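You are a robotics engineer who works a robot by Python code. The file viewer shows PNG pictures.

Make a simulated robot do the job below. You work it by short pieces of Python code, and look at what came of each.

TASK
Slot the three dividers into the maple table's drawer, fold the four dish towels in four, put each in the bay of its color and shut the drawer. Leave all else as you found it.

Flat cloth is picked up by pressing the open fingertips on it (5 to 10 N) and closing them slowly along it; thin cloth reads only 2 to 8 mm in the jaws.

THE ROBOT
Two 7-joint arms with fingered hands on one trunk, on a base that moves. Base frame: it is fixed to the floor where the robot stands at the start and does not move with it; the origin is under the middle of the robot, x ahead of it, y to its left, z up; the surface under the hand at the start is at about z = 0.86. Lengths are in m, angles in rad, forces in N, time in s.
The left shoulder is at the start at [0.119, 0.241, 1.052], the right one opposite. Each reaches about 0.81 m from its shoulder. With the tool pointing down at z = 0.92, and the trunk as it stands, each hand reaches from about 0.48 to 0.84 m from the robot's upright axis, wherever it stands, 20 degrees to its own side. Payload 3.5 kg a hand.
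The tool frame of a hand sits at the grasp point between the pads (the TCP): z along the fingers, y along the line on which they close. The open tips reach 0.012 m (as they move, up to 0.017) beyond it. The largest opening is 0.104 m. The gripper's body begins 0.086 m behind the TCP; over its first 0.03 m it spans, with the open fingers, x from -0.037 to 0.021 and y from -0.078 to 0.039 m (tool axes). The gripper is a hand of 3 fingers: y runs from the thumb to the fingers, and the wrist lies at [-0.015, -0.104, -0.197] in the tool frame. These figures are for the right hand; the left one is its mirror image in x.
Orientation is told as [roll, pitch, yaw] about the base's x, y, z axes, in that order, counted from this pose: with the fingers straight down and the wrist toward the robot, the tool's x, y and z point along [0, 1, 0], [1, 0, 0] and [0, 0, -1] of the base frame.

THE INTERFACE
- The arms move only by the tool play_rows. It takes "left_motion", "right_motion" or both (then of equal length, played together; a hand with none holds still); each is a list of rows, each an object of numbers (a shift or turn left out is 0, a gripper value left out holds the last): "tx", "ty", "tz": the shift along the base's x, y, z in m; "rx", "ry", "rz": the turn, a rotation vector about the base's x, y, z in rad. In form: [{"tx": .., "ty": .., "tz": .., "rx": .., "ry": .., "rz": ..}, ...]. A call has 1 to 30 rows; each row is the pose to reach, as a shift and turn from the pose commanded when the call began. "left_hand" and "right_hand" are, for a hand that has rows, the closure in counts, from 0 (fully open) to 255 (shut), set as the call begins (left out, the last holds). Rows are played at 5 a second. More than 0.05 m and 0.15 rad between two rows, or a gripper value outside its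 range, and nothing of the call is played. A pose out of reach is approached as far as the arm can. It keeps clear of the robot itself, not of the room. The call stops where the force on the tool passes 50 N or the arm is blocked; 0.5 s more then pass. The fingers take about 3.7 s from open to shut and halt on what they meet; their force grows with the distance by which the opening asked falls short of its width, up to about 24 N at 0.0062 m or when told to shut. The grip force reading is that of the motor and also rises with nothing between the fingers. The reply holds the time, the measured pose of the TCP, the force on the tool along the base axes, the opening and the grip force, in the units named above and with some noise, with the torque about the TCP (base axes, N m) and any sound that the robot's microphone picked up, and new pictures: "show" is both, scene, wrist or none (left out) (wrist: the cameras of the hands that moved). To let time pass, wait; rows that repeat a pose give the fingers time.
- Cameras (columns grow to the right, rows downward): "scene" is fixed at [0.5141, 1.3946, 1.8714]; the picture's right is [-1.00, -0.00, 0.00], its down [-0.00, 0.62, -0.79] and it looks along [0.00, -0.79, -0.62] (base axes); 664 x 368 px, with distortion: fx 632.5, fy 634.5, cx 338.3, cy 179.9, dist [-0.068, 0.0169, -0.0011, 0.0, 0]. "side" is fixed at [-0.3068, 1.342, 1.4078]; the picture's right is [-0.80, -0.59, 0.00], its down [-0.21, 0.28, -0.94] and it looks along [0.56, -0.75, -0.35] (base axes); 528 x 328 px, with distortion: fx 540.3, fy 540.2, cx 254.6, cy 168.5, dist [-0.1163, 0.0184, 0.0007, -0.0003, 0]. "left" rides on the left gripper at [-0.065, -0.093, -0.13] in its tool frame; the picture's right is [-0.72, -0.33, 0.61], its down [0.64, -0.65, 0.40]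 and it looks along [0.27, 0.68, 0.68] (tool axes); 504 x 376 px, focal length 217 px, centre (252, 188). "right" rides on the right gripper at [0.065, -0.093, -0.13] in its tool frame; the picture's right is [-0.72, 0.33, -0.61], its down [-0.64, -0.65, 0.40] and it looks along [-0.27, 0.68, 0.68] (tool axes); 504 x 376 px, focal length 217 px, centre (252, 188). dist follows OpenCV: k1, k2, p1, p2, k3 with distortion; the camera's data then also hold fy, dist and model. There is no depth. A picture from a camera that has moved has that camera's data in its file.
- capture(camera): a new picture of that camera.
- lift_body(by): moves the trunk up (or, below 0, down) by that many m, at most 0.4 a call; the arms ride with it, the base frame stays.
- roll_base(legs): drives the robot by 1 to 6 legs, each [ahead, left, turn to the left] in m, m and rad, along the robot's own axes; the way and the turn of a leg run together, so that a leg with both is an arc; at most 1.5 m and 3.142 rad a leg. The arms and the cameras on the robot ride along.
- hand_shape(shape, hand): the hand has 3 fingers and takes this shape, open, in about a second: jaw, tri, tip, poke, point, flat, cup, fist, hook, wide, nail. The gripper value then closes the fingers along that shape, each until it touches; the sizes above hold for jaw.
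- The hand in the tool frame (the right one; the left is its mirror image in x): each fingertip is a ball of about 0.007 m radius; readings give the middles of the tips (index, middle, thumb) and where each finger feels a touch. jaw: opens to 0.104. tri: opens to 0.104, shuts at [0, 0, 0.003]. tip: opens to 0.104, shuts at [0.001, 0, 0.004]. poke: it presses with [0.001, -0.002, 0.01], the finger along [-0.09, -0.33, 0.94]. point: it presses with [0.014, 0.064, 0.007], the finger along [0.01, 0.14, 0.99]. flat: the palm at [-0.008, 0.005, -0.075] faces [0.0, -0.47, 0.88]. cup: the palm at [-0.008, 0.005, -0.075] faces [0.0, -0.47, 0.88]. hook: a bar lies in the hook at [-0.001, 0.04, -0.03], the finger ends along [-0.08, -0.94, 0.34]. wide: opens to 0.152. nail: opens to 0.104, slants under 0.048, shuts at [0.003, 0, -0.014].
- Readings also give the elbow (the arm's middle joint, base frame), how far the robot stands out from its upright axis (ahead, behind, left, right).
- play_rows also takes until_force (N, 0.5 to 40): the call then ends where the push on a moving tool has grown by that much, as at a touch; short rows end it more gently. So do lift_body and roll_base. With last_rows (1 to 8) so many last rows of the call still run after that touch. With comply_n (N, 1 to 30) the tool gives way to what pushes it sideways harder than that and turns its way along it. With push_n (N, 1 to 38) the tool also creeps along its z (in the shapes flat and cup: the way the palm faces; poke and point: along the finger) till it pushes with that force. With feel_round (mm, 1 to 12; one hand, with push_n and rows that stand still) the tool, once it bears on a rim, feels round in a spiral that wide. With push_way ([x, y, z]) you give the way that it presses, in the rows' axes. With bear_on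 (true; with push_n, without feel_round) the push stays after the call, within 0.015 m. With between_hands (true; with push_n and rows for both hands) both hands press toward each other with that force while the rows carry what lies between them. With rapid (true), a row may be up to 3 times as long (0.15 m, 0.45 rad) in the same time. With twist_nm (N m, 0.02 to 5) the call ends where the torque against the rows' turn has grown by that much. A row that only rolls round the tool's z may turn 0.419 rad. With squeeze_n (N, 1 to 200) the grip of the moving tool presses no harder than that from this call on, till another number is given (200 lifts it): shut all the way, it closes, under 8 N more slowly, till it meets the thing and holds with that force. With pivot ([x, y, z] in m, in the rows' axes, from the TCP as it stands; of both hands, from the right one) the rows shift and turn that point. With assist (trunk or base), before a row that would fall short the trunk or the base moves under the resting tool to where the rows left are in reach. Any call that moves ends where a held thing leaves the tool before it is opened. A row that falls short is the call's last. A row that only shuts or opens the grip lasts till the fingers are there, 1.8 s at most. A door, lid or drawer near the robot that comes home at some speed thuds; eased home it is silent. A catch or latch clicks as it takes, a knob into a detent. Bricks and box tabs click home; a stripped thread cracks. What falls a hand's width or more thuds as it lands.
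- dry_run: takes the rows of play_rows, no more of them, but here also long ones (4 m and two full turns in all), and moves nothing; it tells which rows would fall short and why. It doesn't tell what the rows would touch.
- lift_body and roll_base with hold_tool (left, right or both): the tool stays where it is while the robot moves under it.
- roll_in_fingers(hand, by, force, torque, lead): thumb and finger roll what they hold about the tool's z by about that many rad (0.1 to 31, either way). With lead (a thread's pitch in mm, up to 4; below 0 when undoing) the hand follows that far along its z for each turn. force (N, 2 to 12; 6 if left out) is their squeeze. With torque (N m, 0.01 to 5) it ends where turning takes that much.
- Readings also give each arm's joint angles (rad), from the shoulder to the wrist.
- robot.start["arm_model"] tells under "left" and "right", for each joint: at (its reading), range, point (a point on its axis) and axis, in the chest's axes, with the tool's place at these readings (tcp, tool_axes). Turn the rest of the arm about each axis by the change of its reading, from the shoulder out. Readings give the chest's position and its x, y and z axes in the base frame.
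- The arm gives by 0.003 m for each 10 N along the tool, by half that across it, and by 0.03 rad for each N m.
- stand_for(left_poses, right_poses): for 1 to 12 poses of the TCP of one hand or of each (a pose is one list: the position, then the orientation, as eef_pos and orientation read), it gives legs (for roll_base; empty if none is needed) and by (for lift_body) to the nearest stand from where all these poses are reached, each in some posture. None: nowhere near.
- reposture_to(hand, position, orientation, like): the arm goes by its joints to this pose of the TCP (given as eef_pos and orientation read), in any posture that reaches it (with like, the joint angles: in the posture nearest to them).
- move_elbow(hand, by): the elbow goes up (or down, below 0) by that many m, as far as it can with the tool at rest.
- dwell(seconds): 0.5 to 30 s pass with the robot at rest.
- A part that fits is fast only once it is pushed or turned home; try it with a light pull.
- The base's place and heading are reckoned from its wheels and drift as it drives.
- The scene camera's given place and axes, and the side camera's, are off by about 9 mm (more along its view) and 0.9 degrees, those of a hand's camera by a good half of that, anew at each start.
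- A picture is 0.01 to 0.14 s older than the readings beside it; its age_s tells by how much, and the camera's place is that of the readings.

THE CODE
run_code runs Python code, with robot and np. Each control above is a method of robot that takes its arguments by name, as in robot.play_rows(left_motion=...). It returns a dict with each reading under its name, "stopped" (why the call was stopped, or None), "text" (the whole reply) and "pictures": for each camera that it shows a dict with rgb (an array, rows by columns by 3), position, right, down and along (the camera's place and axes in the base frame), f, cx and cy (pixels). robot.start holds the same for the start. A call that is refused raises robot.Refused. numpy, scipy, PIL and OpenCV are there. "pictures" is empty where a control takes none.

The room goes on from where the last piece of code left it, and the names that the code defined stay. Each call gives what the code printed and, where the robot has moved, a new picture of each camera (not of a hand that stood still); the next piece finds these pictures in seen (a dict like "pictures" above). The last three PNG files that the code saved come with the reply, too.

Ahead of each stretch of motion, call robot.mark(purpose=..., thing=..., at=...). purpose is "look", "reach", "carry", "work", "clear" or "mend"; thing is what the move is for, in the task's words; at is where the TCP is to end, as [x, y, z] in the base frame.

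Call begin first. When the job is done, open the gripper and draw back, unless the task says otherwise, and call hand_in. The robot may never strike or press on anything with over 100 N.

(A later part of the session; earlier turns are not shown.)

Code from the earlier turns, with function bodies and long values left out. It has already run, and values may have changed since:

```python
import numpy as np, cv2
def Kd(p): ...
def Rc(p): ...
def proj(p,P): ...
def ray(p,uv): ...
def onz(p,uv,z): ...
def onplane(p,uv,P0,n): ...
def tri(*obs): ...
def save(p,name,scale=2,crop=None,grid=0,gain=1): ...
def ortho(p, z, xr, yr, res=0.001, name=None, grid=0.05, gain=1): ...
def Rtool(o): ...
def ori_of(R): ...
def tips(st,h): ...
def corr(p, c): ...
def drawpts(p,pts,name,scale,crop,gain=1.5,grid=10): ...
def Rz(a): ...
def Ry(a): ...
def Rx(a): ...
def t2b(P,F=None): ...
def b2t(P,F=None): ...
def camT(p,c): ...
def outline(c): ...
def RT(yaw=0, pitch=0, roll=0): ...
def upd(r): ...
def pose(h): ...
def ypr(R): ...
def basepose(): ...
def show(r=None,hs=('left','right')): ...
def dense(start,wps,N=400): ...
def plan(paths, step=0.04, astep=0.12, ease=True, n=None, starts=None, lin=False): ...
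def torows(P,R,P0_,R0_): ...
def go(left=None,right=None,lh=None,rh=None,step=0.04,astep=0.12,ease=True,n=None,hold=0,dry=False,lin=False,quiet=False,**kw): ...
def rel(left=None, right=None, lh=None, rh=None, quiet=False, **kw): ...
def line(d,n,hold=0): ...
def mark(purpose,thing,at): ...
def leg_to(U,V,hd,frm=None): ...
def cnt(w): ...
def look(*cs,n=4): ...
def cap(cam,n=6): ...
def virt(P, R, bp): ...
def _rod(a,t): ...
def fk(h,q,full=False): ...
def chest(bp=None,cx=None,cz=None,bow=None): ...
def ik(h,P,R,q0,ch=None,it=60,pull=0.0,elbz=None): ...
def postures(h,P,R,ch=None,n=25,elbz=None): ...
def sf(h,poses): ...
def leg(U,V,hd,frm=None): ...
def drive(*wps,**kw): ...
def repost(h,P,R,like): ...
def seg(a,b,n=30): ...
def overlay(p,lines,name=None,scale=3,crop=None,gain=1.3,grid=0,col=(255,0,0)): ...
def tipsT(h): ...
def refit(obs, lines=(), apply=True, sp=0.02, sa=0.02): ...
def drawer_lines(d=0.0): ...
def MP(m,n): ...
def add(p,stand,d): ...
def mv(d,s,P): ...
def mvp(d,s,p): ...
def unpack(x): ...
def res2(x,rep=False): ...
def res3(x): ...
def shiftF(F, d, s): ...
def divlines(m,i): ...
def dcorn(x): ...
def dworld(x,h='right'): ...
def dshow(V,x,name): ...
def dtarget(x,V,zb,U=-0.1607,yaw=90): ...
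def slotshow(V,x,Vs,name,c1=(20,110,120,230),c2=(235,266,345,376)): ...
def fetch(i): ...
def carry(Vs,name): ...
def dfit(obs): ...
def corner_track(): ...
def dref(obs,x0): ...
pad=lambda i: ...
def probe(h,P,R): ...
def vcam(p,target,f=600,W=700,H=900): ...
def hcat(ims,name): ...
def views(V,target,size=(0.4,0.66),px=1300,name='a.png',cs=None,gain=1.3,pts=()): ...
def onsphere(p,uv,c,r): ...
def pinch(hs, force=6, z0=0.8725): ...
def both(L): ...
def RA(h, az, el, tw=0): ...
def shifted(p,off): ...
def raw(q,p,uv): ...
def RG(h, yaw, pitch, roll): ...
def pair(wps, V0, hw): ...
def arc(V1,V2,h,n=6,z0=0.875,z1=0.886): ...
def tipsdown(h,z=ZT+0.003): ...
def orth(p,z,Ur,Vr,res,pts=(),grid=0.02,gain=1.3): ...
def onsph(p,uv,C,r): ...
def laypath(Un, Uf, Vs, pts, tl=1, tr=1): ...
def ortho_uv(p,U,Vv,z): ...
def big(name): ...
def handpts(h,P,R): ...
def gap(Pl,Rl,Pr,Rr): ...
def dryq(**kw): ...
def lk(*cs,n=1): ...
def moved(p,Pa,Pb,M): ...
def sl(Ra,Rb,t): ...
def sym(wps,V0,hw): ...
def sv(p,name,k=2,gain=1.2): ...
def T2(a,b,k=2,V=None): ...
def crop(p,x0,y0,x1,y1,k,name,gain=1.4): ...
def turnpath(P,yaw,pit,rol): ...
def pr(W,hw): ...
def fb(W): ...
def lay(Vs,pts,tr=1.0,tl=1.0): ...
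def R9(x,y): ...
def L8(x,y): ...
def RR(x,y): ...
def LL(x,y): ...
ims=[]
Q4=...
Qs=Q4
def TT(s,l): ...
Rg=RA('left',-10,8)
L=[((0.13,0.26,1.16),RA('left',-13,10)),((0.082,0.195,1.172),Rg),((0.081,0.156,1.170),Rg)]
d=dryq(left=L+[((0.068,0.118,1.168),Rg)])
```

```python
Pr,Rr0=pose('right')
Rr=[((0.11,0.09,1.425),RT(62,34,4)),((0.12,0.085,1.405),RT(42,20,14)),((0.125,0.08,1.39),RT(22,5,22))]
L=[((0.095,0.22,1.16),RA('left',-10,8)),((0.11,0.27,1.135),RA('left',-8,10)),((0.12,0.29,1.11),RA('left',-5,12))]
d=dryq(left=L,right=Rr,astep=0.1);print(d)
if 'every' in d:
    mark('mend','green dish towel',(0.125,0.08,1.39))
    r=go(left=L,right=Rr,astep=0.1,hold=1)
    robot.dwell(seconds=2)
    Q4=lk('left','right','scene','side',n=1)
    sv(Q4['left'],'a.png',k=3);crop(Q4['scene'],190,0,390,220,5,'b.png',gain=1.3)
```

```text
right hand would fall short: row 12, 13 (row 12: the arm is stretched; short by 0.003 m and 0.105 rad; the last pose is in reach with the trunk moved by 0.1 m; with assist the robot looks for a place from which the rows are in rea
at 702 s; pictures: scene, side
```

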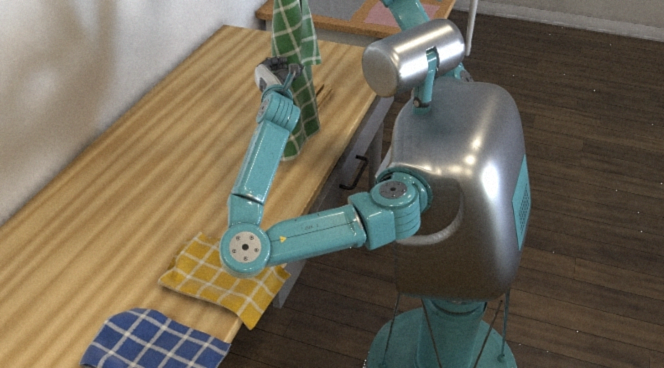

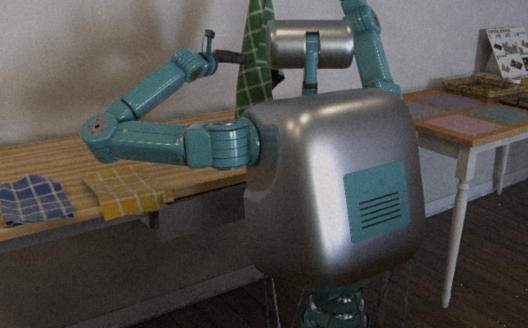

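```python
ok=None
for P,o in [((0.09,0.08,1.385),(20,5,22)),((0.09,0.08,1.375),(15,6,25)),((0.08,0.07,1.37),(10,8,28)),((0.08,0.07,1.36),(10,10,28))]:
    P=np.array(P)
    Rr=[(Pr+(P-Pr)*t,RT(82+(o[0]-82)*t,44+(o[1]-44)*t,-3+(o[2]+3)*t)) for t in (0.33,0.66,1)]
    d=dryq(left=L,right=Rr,astep=0.1);print(P,o,d[:150])
    if 'every' in d: ok=Rr;break
if ok:
    mark('mend','green dish towel',P)
    r=go(left=L,right=Rr,astep=0.1,hold=1)
    robot.dwell(seconds=2)
    Q4=lk('left','right','scene','side',n=1)
    sv(Q4['left'],'a.png',k=3);crop(Q4['scene'],190,0,390,220,5,'b.png',gain=1.3)
```

```text
[0.09  0.08  1.385] (20, 5, 22) every row is in reach
t=705.5 stopped=None base [-0.37   0.165 -0.125] chest z 1.0547
  left [0.1197 0.2904 1.1099] [ -5.1  -0.4 -78. ] F [-0.7  1.2  0.3] w 0.0307 gf 0.0 elb [-0.13  0.69  1.02] q [1.43, 1.24, -0.74, 2.22, 1.8, -0.59, 1.38]
  right [0.09   0.0799 1.385 ] [20.   5.3 21.9] F [ 0.3 -0.1 -0.6] w 0.0 gf 24.4 elb [-0.11 -0.13  1.31] q [2.91, 0.26, -1.44, 0.67, 2.13, -1.74, 0.55]
  | left joints allow a turn about the tool's z of: [3.84, -2.443]
  | right joints allow a turn about the tool's z of: [0.349, -0.873]
at 710 s; pictures: scene, right, left, side, a.png, b.png
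```

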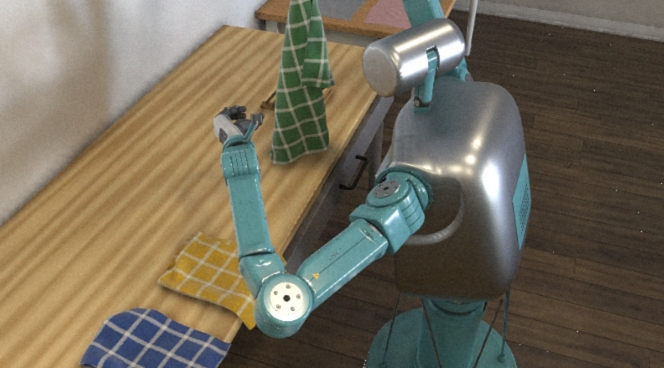

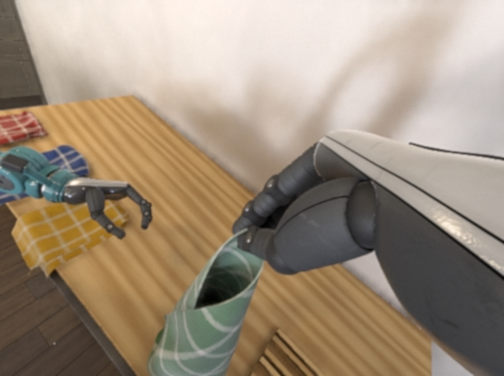

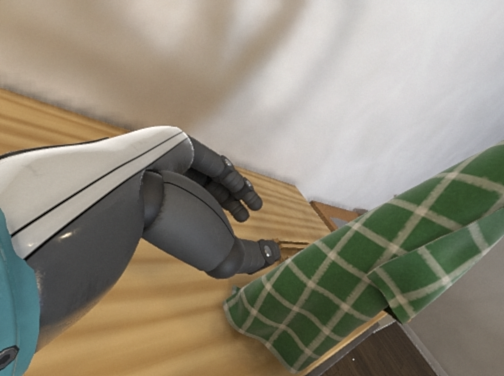

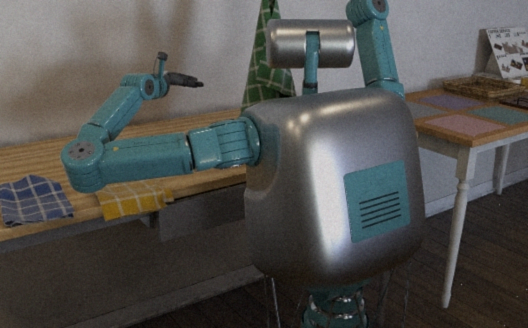

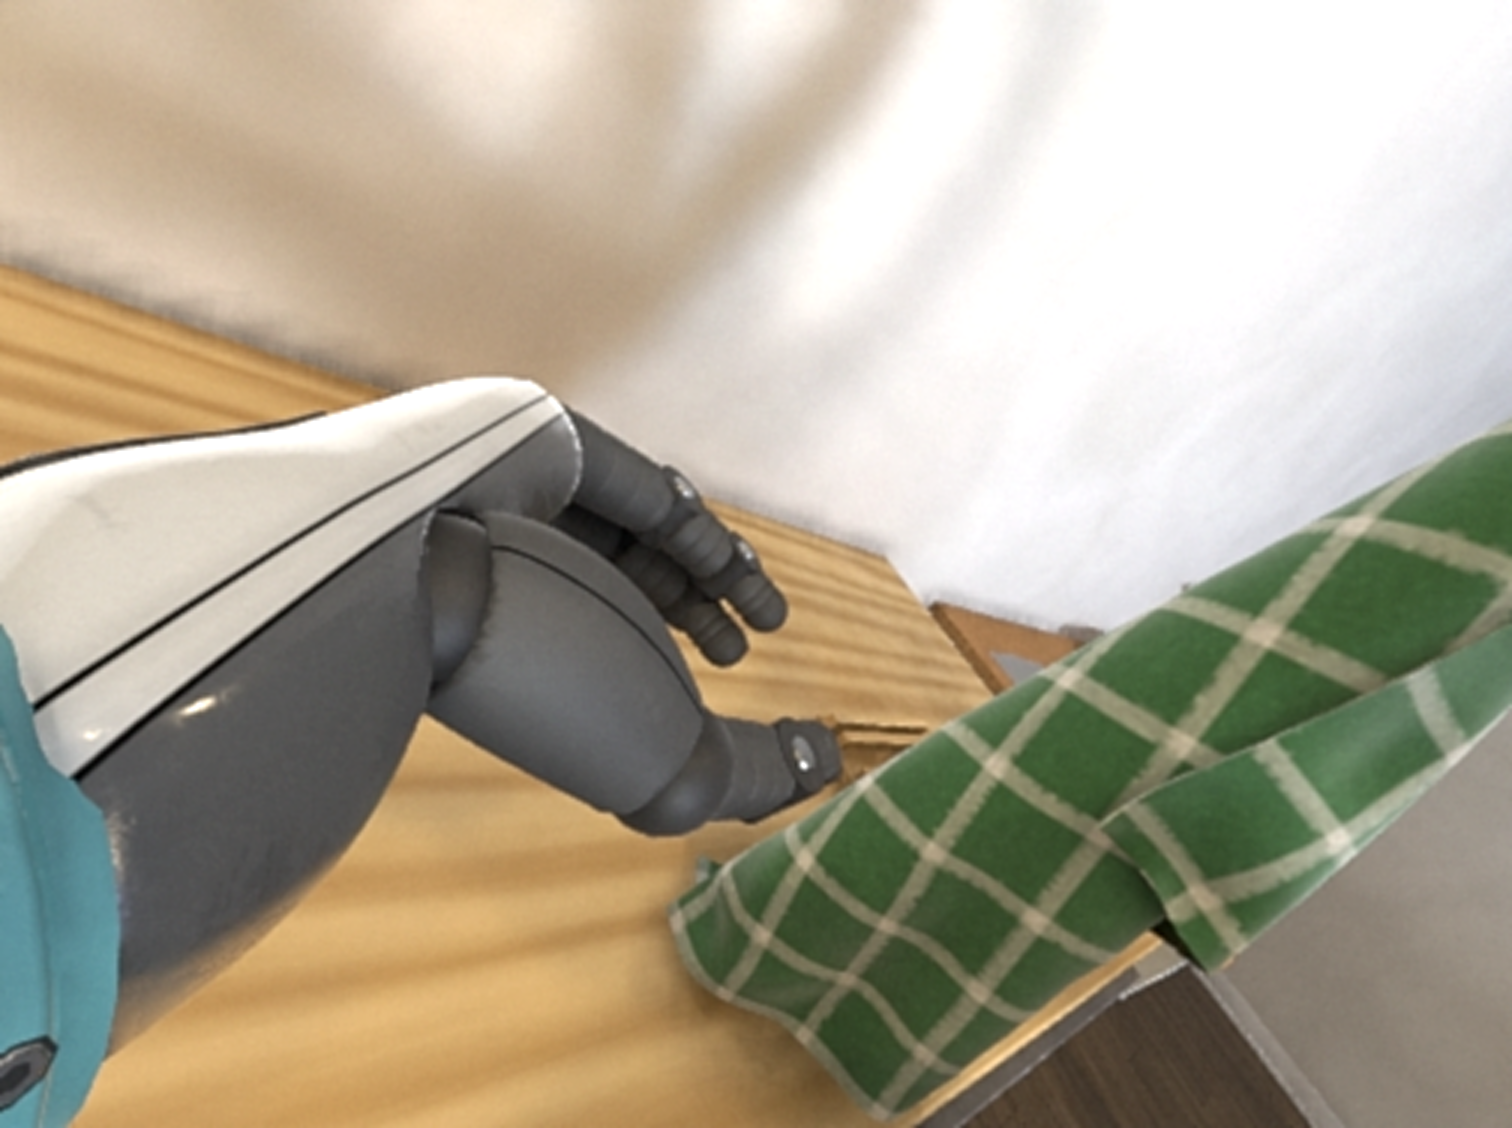

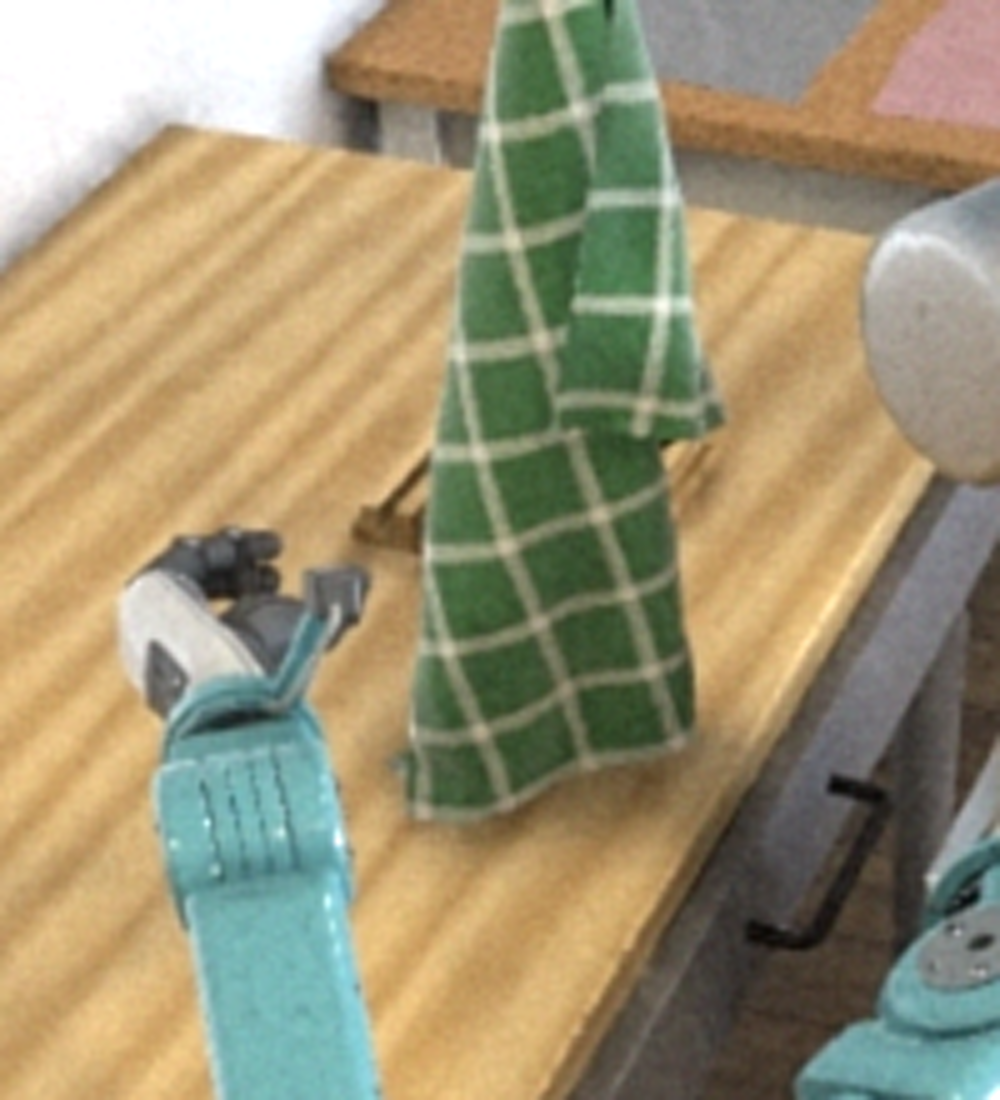

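```python
Q4=lk('left','right','scene','side',n=1)
a=crop(Q4['scene'],280,30,350,110,11,None,gain=1.4);b=crop(Q4['left'],340,220,450,330,8,None,gain=1.5)
hcat([a,b],'a.png')
Qs=Q4
def S5(x,y): return (190+x/5,y/5)
def L3(x,y): return (x/3,y/3)
print('corner',TT(S5(553,428),L3(1100,828)))
print('stripe at edge',TT(S5(558,402),L3(1132,805)))
print('edge s2',TT(S5(575,303),L3(1265,745)))
print('edge s3',TT(S5(590,202),L3(1413,675)))
print('cross',TT(S5(645,408),L3(1200,892)))
print('cross2',TT(S5(662,305),L3(1335,840)))
print('body a',TT(S5(543,345),L3(1182,745)))
print('body b',TT(S5(570,433),L3(1100,835)))
print('body c',TT(S5(480,452),L3(995,768)))
print('body d',TT(S5(598,515),L3(1037,920)))
print('long corner',TT(S5(690,745),L3(880,1115)))
print('long cross',TT(S5(645,668),L3(925,1058)))
```

```text
corner (array([0.0707, 0.1369, 1.1049]), [0.8, 1.7])
stripe at edge (array([0.0708, 0.1313, 1.1171]), [0.2, 0.3])
edge s2 (array([0.065 , 0.1193, 1.164 ]), [0.2, 0.5])
edge s3 (array([0.0601, 0.1081, 1.2105]), [0.3, 0.7])
cross (array([0.038 , 0.1063, 1.1078]), [0.4, 0.9])
cross2 (array([0.0328, 0.0917, 1.1544]), [0.3, 0.6])
body a (array([0.0778, 0.1293, 1.145 ]), [0.2, 0.4])
body b (array([0.0691, 0.1239, 1.0971]), [0.1, 0.2])
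body c (array([0.1108, 0.1341, 1.0825]), [0.6, 1.2])
body d (array([0.057 , 0.1223, 1.0529]), [0.0, 0.1])
long corner (array([0.0258, 0.0871, 0.8988]), [0.1, 0.1])
long cross (array([0.0365, 0.1184, 0.9659]), [0.2, 0.3])
at 715 s; pictures: a.png
```

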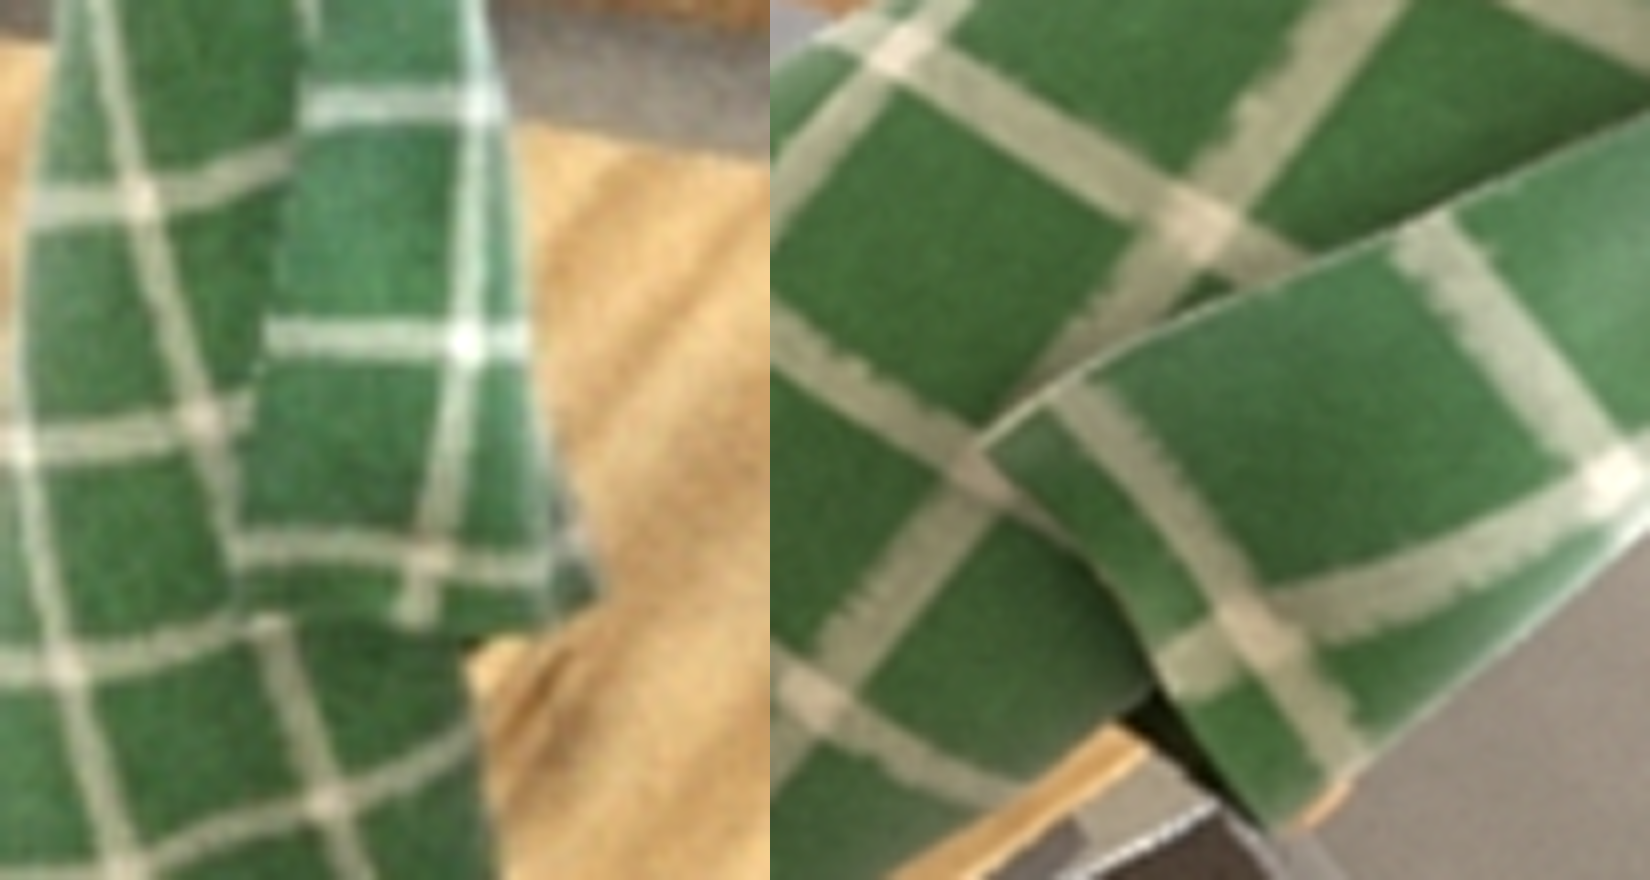

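```python
Rg=RA('left',-25,5)
L=[((0.105,0.22,1.105),RA('left',-18,8)),((0.086,0.164,1.102),Rg),((0.065,0.145,1.101),Rg)]
d=dryq(left=L+[((0.039,0.128,1.118),Rg)]);print(d)
if 'every' in d:
    mark('reach','green dish towel',(0.05,0.125,1.118))
    r=go(left=L,step=0.015,hold=1)
    Q5=lk('left','scene',n=1)
    a=crop(Q5['left'],200,150,340,290,7,None,gain=1.6);b=crop(Q5['scene'],270,45,340,115,14,None,gain=1.4);hcat([a,b],'a.png');print(tipsT('left'))
```

```text
every row is in reach
t=721.1 stopped=None base [-0.37   0.165 -0.125] chest z 1.0542
  left [0.0656 0.1448 1.1014] [-25.    0.4 -85. ] F [-0.1  1.1  0.6] w 0.0307 gf 0.0 elb [-0.03  0.61  0.98] q [1.48, 0.79, -0.93, 2.21, 1.62, -0.51, 1.47]
  | left joints allow a turn about the tool's z of: [3.84, -2.618]
[[0.084  0.1319 1.1074]
 [0.0843 0.133  1.0906]
 [0.0439 0.1509 1.101 ]]
at 722 s; pictures: scene, left, side, a.png
```

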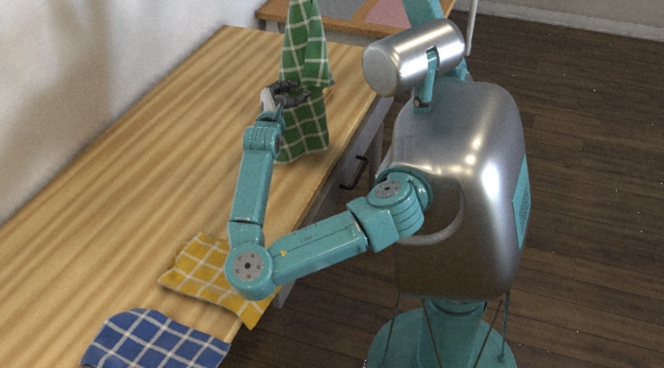

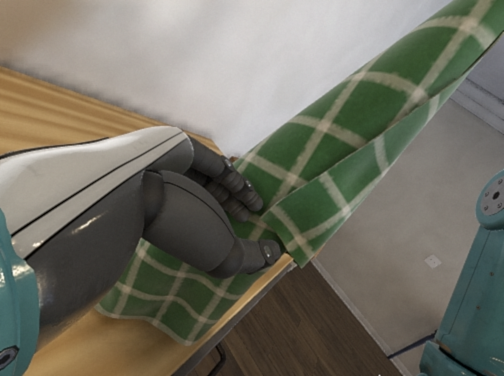

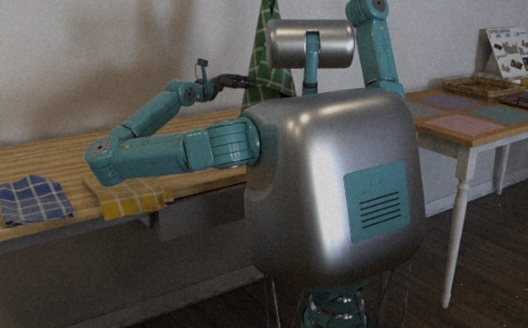

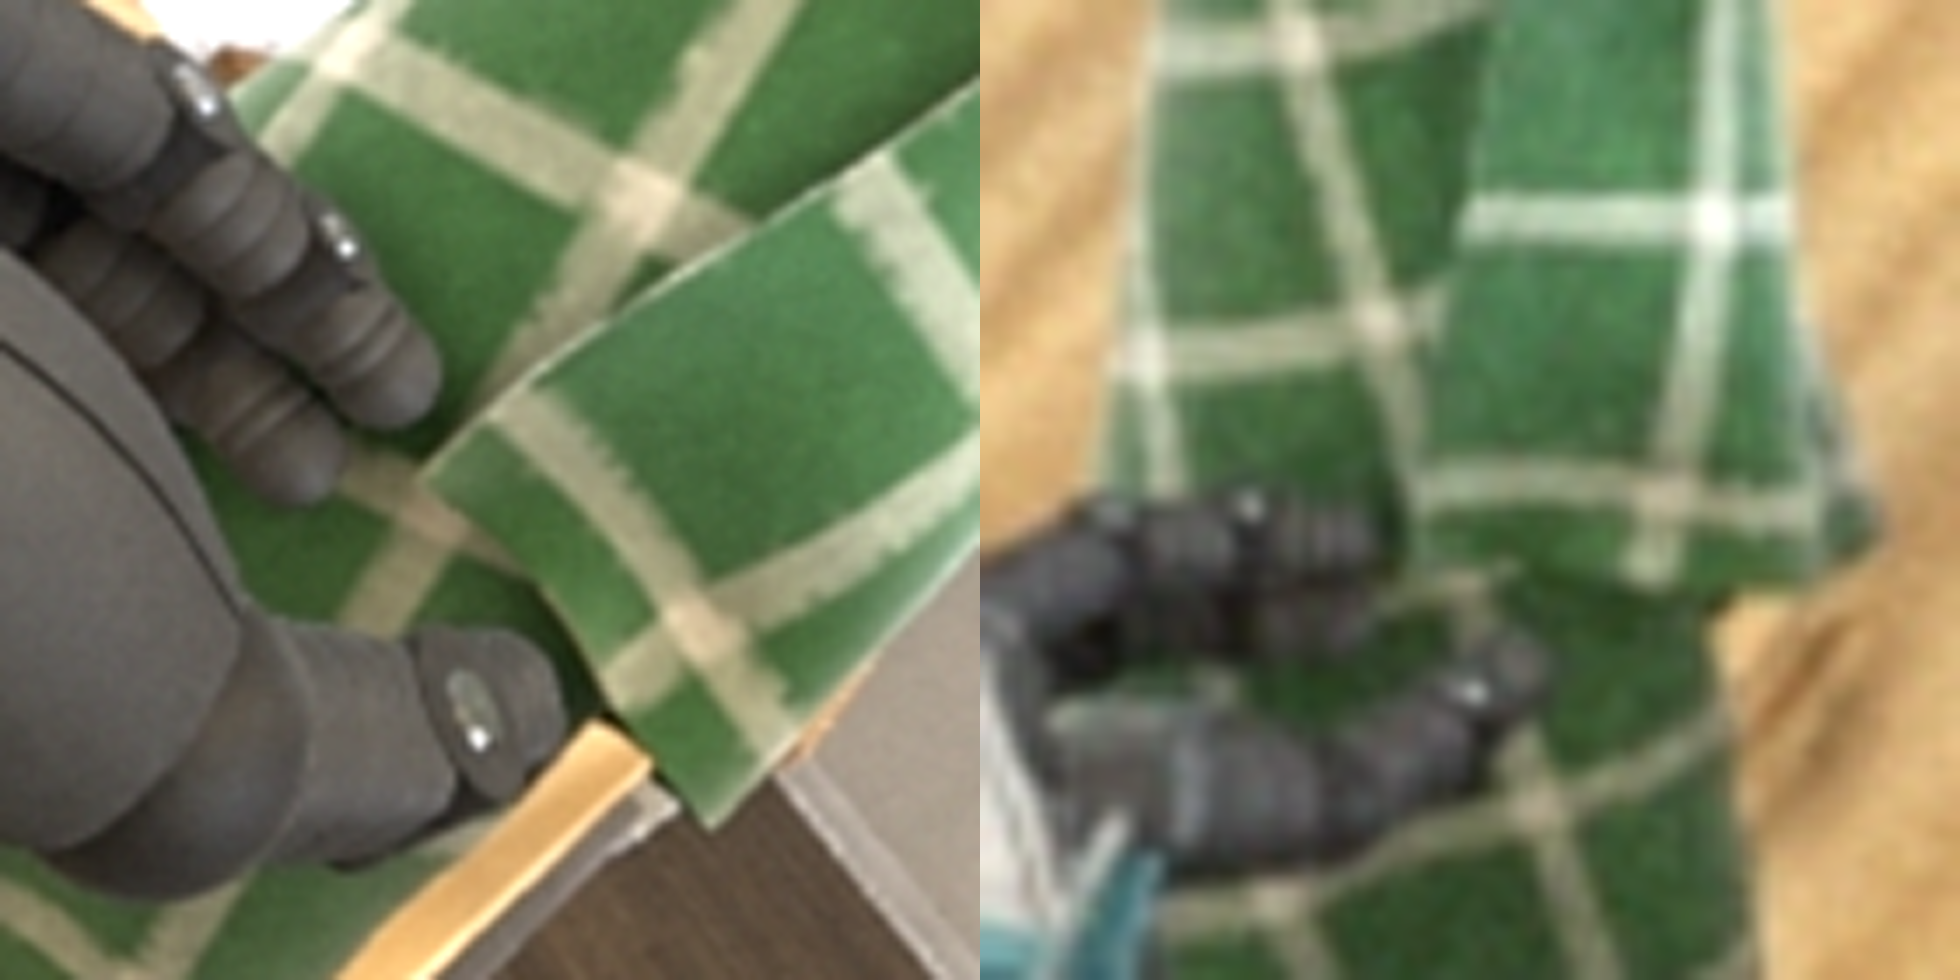

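```python
Qs=Q5
print('corner',TT((300.9,85.4),(260,217.9)),'body b',TT((270+(1465-980)/14,45+585/14),(200+432/7,150+520/7)),'cross',TT((270+(1668-980)/14,45+498/14),(200+705/7,150+630/7)))
r=go(left=[((0.056,0.138,1.099),Rg),((0.044,0.130,1.100),Rg)],step=0.007,hold=1)
Q5=lk('left','scene',n=1)
a=crop(Q5['left'],200,150,340,290,7,None,gain=1.6);b=crop(Q5['scene'],270,45,340,115,14,None,gain=1.4);hcat([a,b],'a.png');print(tipsT('left'))
```

```text
corner (array([0.0705, 0.1361, 1.1056]), [0.6, 1.6]) body b (array([0.0673, 0.1241, 1.0969]), [0.0, 0.0]) cross (array([0.0371, 0.1062, 1.1097]), [0.0, 0.0])
t=727.2 stopped=None base [-0.37   0.165 -0.125] chest z 1.0548
  left [0.0439 0.1298 1.0999] [-25.   -0.3 -85. ] F [-0.4  2.   0.5] w 0.0307 gf 0.0 elb [-0.03  0.6   0.99] q [1.52, 0.78, -0.98, 2.28, 1.44, -0.5, 1.69]
  | left joints allow a turn about the tool's z of: [0.349, -2.443]
[[0.0624 0.1169 1.1057]
 [0.0625 0.118  1.0888]
 [0.0223 0.1359 1.0998]]
at 728 s; pictures: scene, left, side, a.png
```

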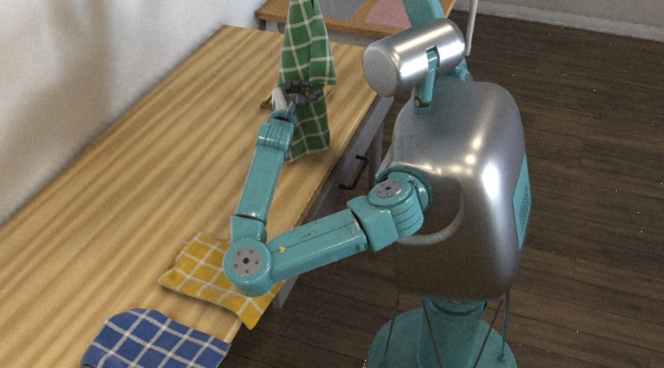

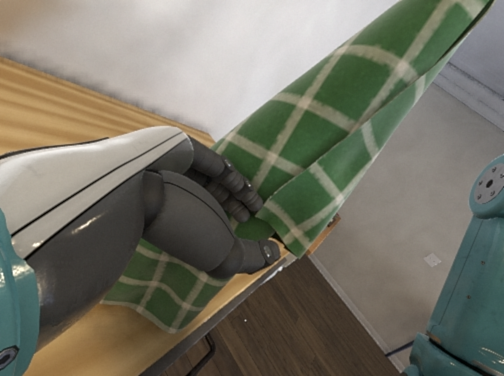

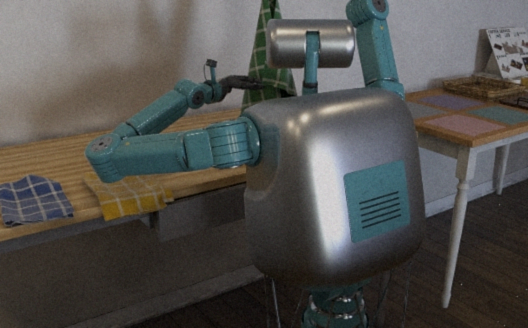

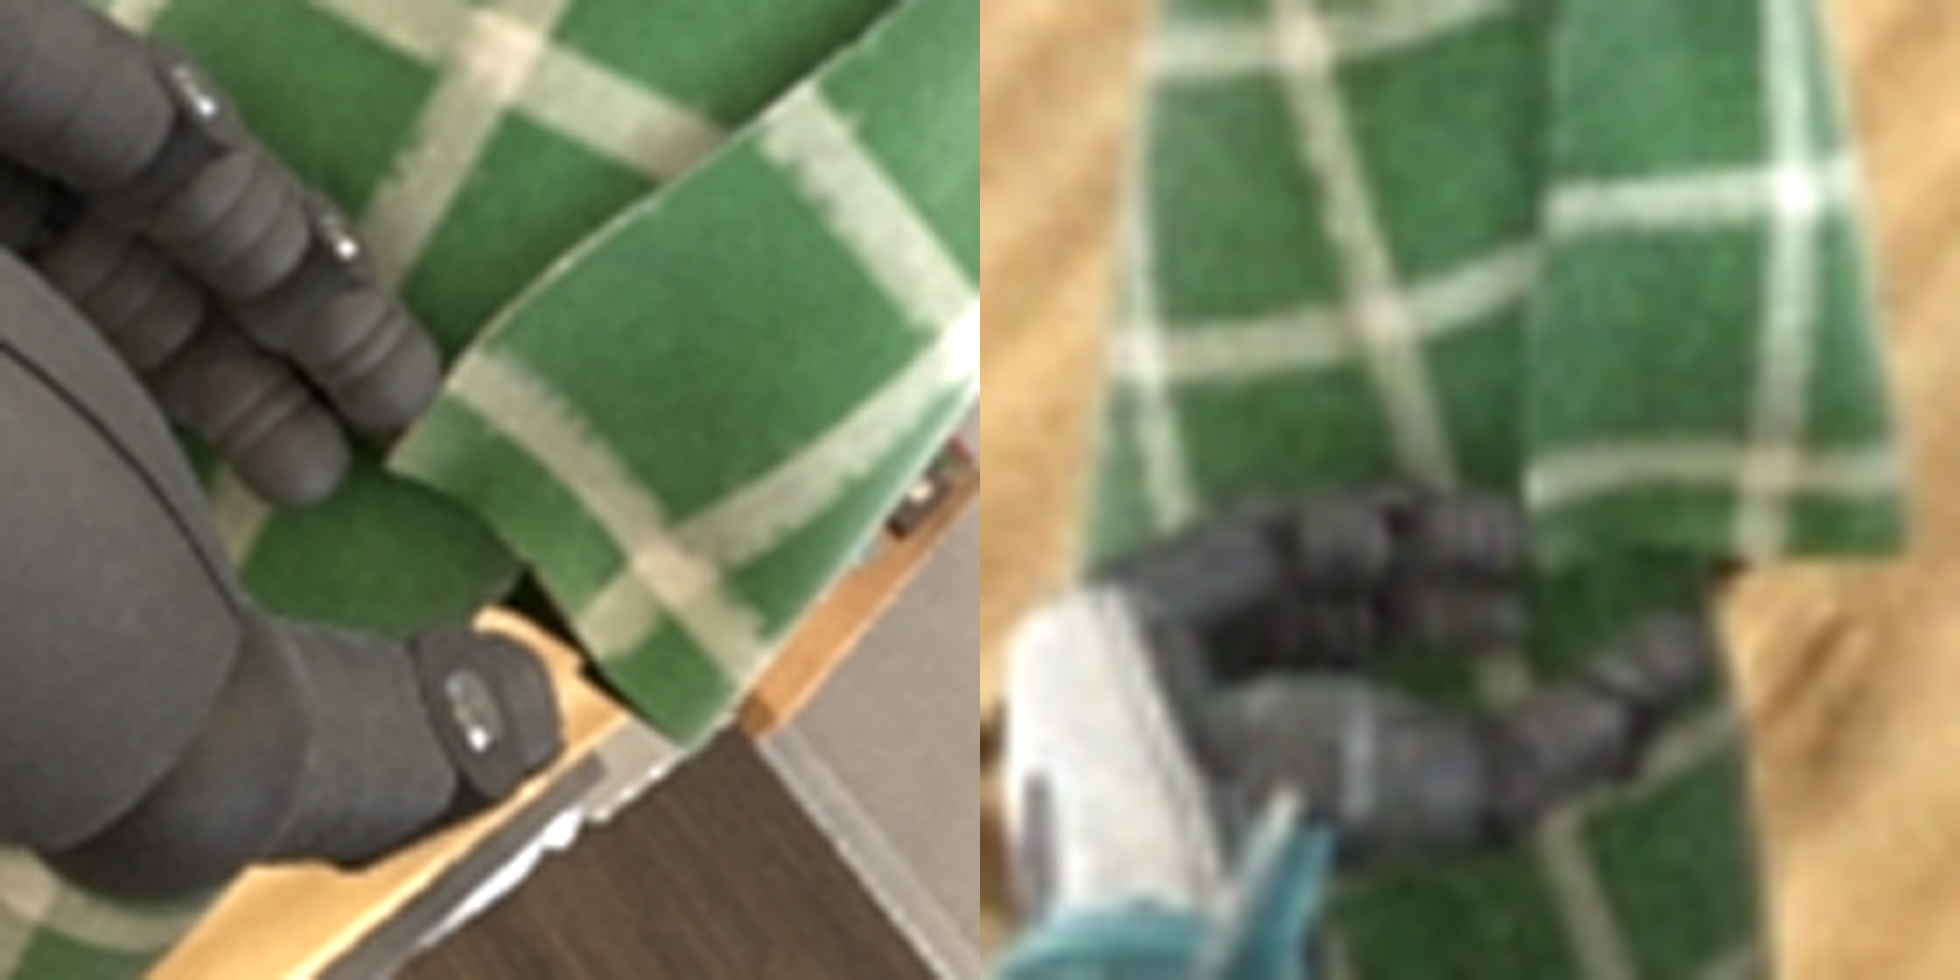

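```python
Qs=Q5
def S14(x,y): return (270+(x-980)/14,45+y/14)
def L7(x,y): return (200+x/7,150+y/7)
print('corner',TT(S14(1530,565),L7(385,465)))
print('stripe at edge',TT(S14(1530,487),L7(465,368)))
print('edge s2',TT(S14(1550,210),L7(785,110)))
print('cross',TT(S14(1770,470),L7(675,570)))
print('body a',TT(S14(1385,320),L7(505,55)))
print('body a2',TT(S14(1535,262),L7(690,150)))
print('outer',TT(S14(1905,555),L7(685,748)))
```

```text
corner (array([0.0506, 0.1313, 1.1063]), [0.9, 2.7])
stripe at edge (array([0.0544, 0.1221, 1.1165]), [0.5, 1.4])
edge s2 (array([0.0551, 0.107 , 1.1609]), [0.5, 1.5])
cross (array([0.0234, 0.0937, 1.111 ]), [0.0, 0.0])
body a (array([0.0797, 0.1201, 1.143 ]), [0.6, 1.9])
body a2 (array([0.0595, 0.1049, 1.1494]), [0.3, 0.9])
outer (array([0.0053, 0.0779, 1.0901]), [0.4, 0.9])
at 728 s; pictures: none, as the robot has not moved
```

```python
r=go(left=[((0.041,0.120,1.099),RA('left',-25,5)),((0.034,0.107,1.103),RA('left',-26,5)),((0.031,0.104,1.120),RA('left',-27,5))],step=0.007,hold=1)
Q5=lk('left','scene',n=1)
a=crop(Q5['left'],200,150,340,290,7,None,gain=1.6);b=crop(Q5['scene'],280,40,350,110,14,None,gain=1.4);hcat([a,b],'a.png');print(tipsT('left'))
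```

```text
t=733.9 stopped=None base [-0.37   0.165 -0.125] chest z 1.0548
  left [0.0312 0.1045 1.12  ] [-26.7  -0.  -84.9] F [-0.5  1.4  0.6] w 0.0307 gf 0.1 elb [-0.01  0.58  1.  ] q [1.57, 0.67, -0.97, 2.27, 1.35, -0.56, 1.8]
  | left joints allow a turn about the tool's z of: [0.349, -2.443]
[[0.0493 0.091  1.1259]
 [0.0495 0.0922 1.109 ]
 [0.0097 0.1112 1.1198]]
at 735 s; pictures: scene, left, side, a.png
```

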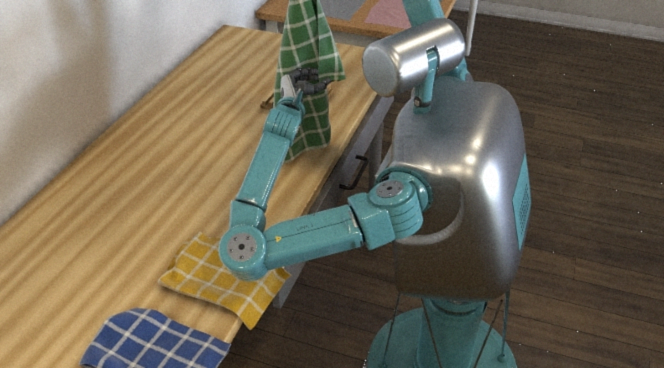

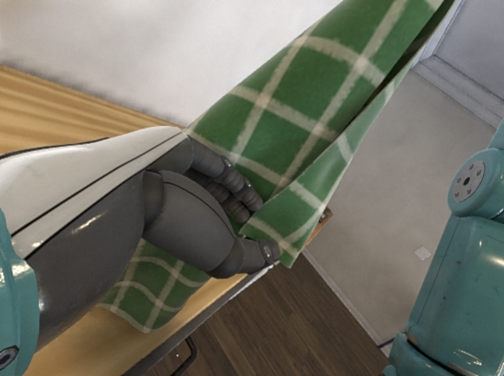

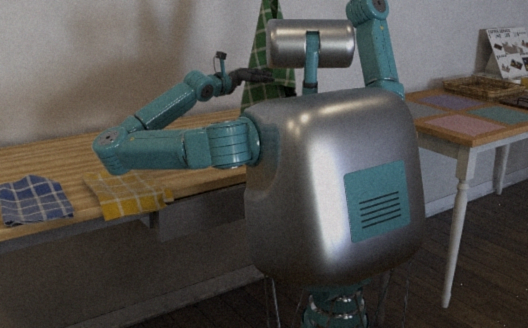

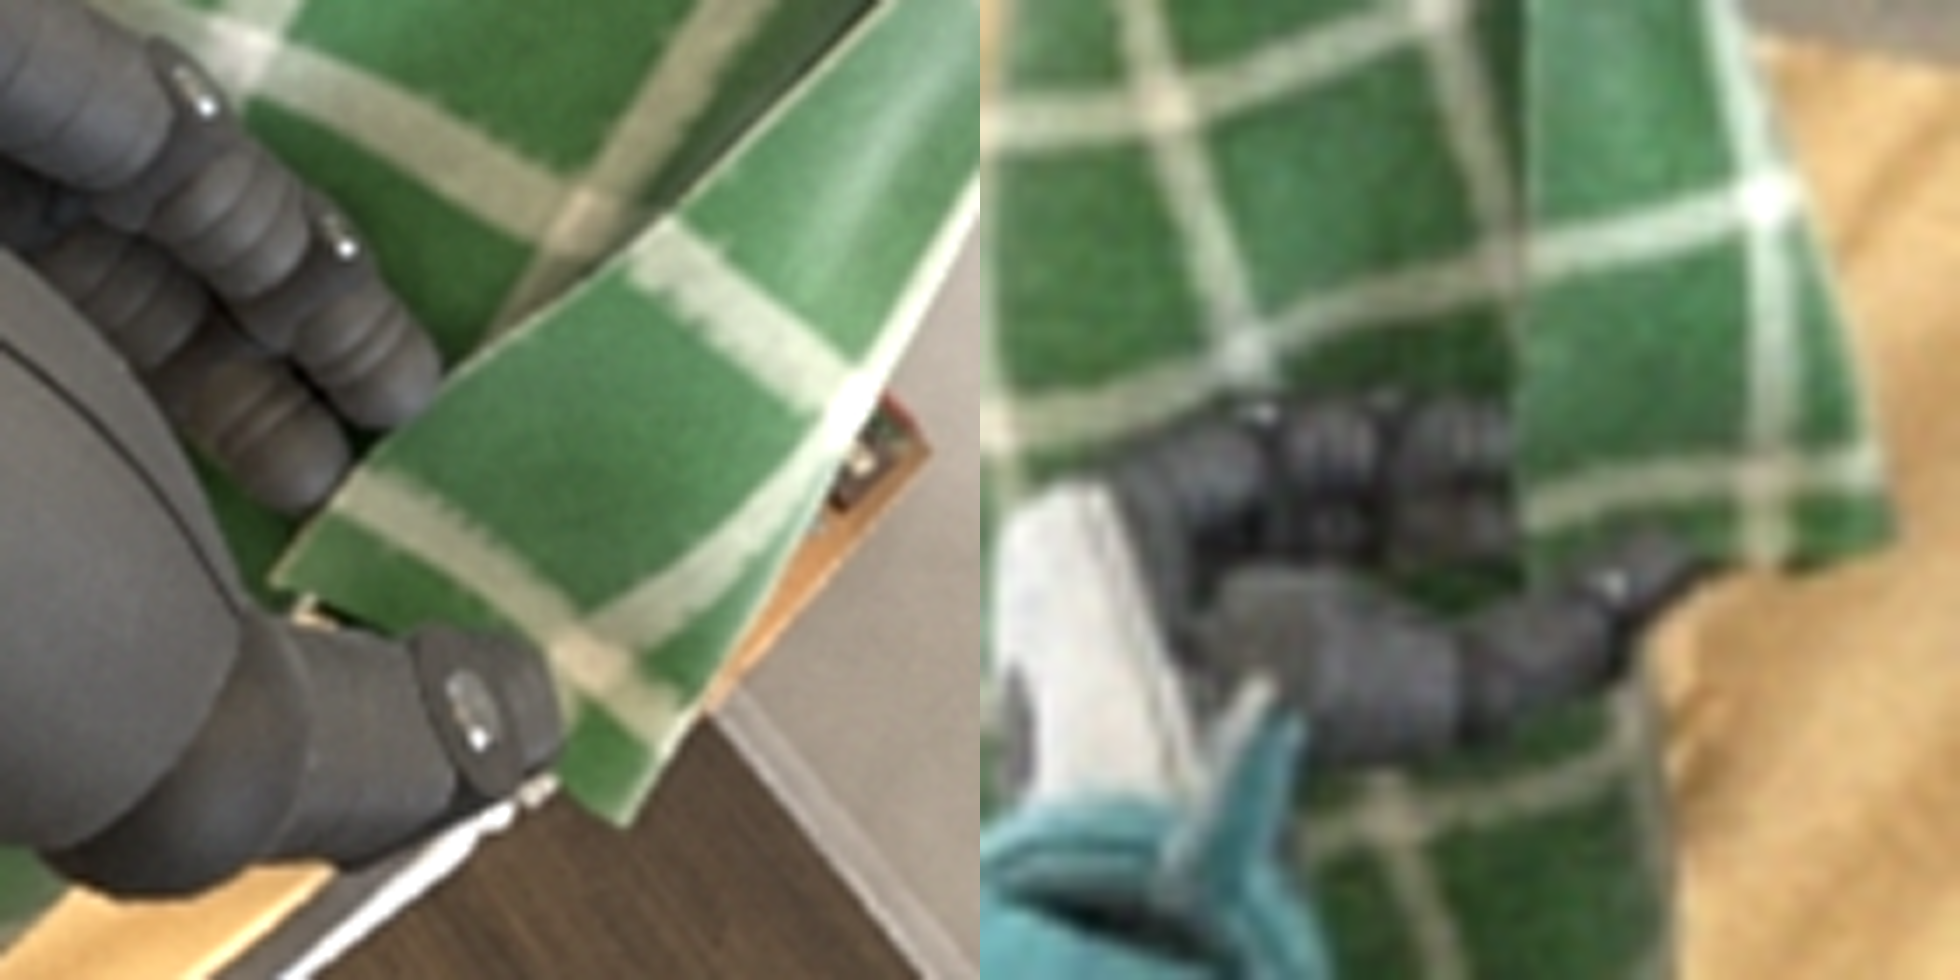

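```python
Qs=Q5
def S14(x,y): return (280+(x-980)/14,40+y/14)
Pl,Rl0=pose('left')
for nm,s,l in [('stripe at edge',(1520,515),(352,485)),('edge s2',(1525,262),(655,235)),('cross',(1762,478),(580,658)),('cross2',(1765,195),(850,402)),('body',(1242,365),(250,60)),('body2',(1510,260),(590,215))]:
    X,e=TT(S14(*s),L7(*l));print(nm,np.round(X,4),e,'tool',np.round(Rl0.T@(X-Pl),4))
```

```text
stripe at edge [0.0361 0.1112 1.1227] [0.0, 0.1] tool [-0.002   0.0013 -0.0085]
edge s2 [0.0367 0.1011 1.1642] [0.6, 1.9] tool [-0.0441  0.0065 -0.0034]
cross [0.0084 0.0699 1.1133] [0.2, 0.4] tool [ 0.0031 -0.0048  0.0416]
cross2 [0.0121 0.0568 1.1594] [0.0, 0.0] tool [-0.0438  0.0044  0.0475]
body [0.0831 0.1106 1.1432] [1.2, 3.5] tool [-0.0205  0.0436 -0.0308]
body2 [0.0455 0.0886 1.1572] [0.1, 0.4] tool [-0.0378  0.0199  0.0043]
at 735 s; pictures: none, as the robot has not moved
```

```python
G=Pl+0.006*Rl0[:,2]+np.array([0,0,0.003])
r=go(left=[(G,Rl0)],n=2,quiet=True)
r=rel(left=[(0,0,0)]*8,lh=255)
Q5=lk('left',n=1);crop(Q5['left'],180,120,400,310,5,'a.png',gain=1.6)
Pl,Rl0=pose('left');Pr,Rr0=pose('right');print(np.linalg.norm(Pl-Pr))
```

```text
t=742.4 stopped=None base [-0.37   0.165 -0.125] chest z 1.0548
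  left [0.0287 0.0987 1.1227] [-26.7  -0.  -85. ] F [0.2 1.9 0.2] w 0.0 gf 24.1 elb [-0.    0.57  1.  ] q [1.58, 0.65, -0.97, 2.27, 1.32, -0.57, 1.84]
  | left joints allow a turn about the tool's z of: [0.524, -2.443]
0.27005455004498624
at 743 s; pictures: scene, left, side, a.png
```

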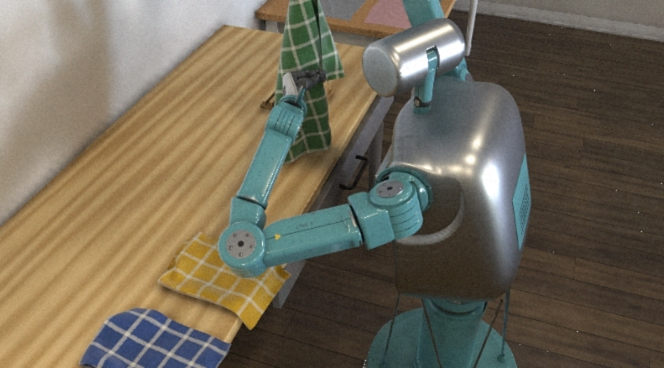

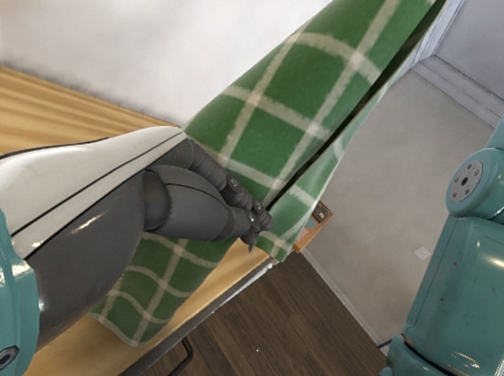

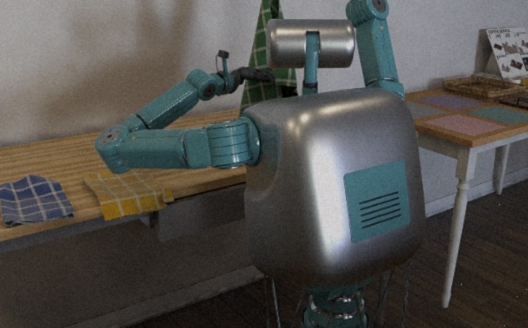

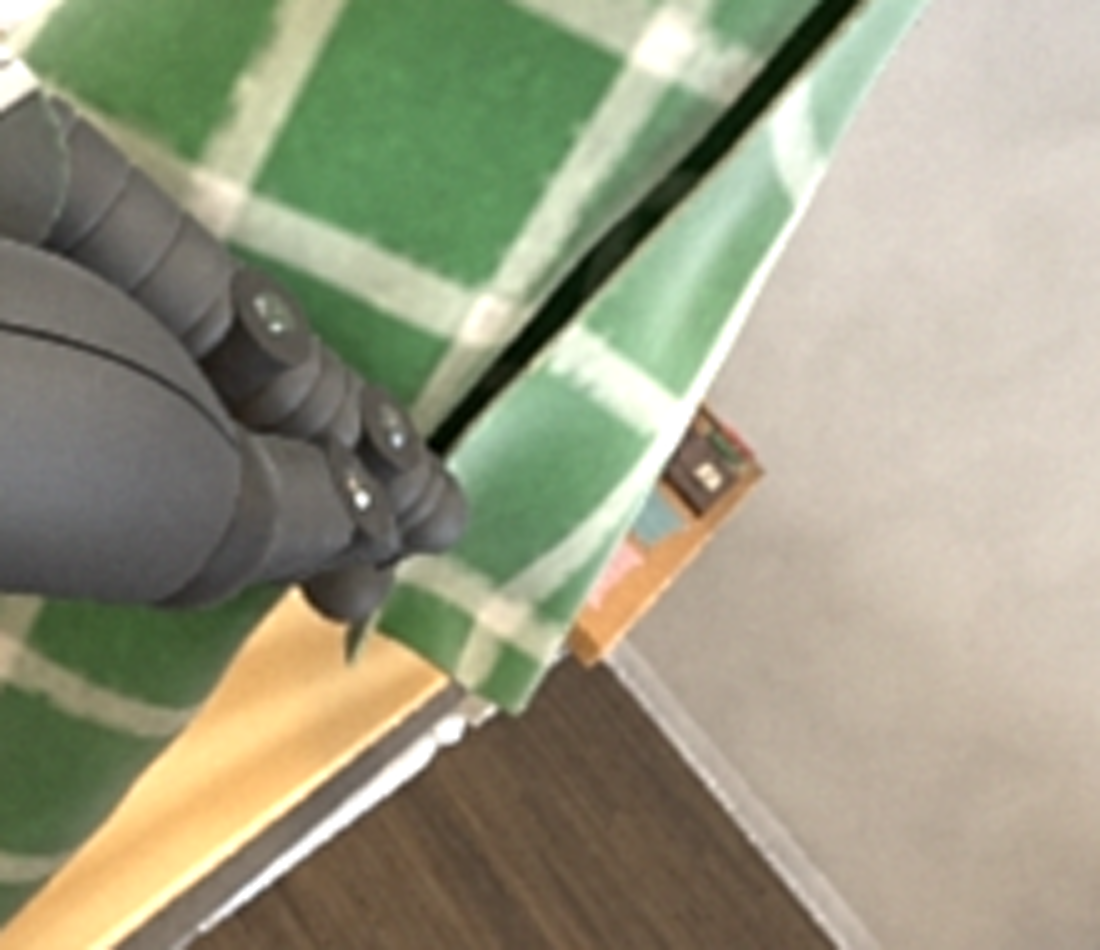

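```python
print([l for l in r['text'].split('\n') if 'left' in l][:12])
Q5=lk('left','scene',n=2);a=crop(Q5['left'],225,190,305,270,12,None,gain=1.7);b=crop(Q5['scene'],290,50,350,110,16,None,gain=1.5);hcat([a,b],'a.png')
```

```text
['left_eef_pos: [0.5781, 0.1029, 1.1227]', 'left_orientation: [-1.483, 0.0, -0.792]', 'left_force: [0.8, 1.7, 0.2]', 'left_mean force: [0.74, 1.59, 0.33]', 'left_torque: [-0.07, 0.06, -0.01]', 'left_grip_width: 0.0', 'left_grasp_force: 24.1', 'left_shape: jaw', 'left_fingertips: [[-0.0071, 0.0006, 0.0021], [0.0107, -0.0011, 0.0036], [0.001, 0.0042, 0.0015]]', 'left_joint angles: [1.581, 0.649, -0.97, 2.269, 1.318, -0.571, 1.841]', 'left_elbow: [0.701, 0.559, 0.996]', "left joints allow a turn about the tool's z of: [0.524, -2.443]"]
at 746 s; pictures: a.png
```

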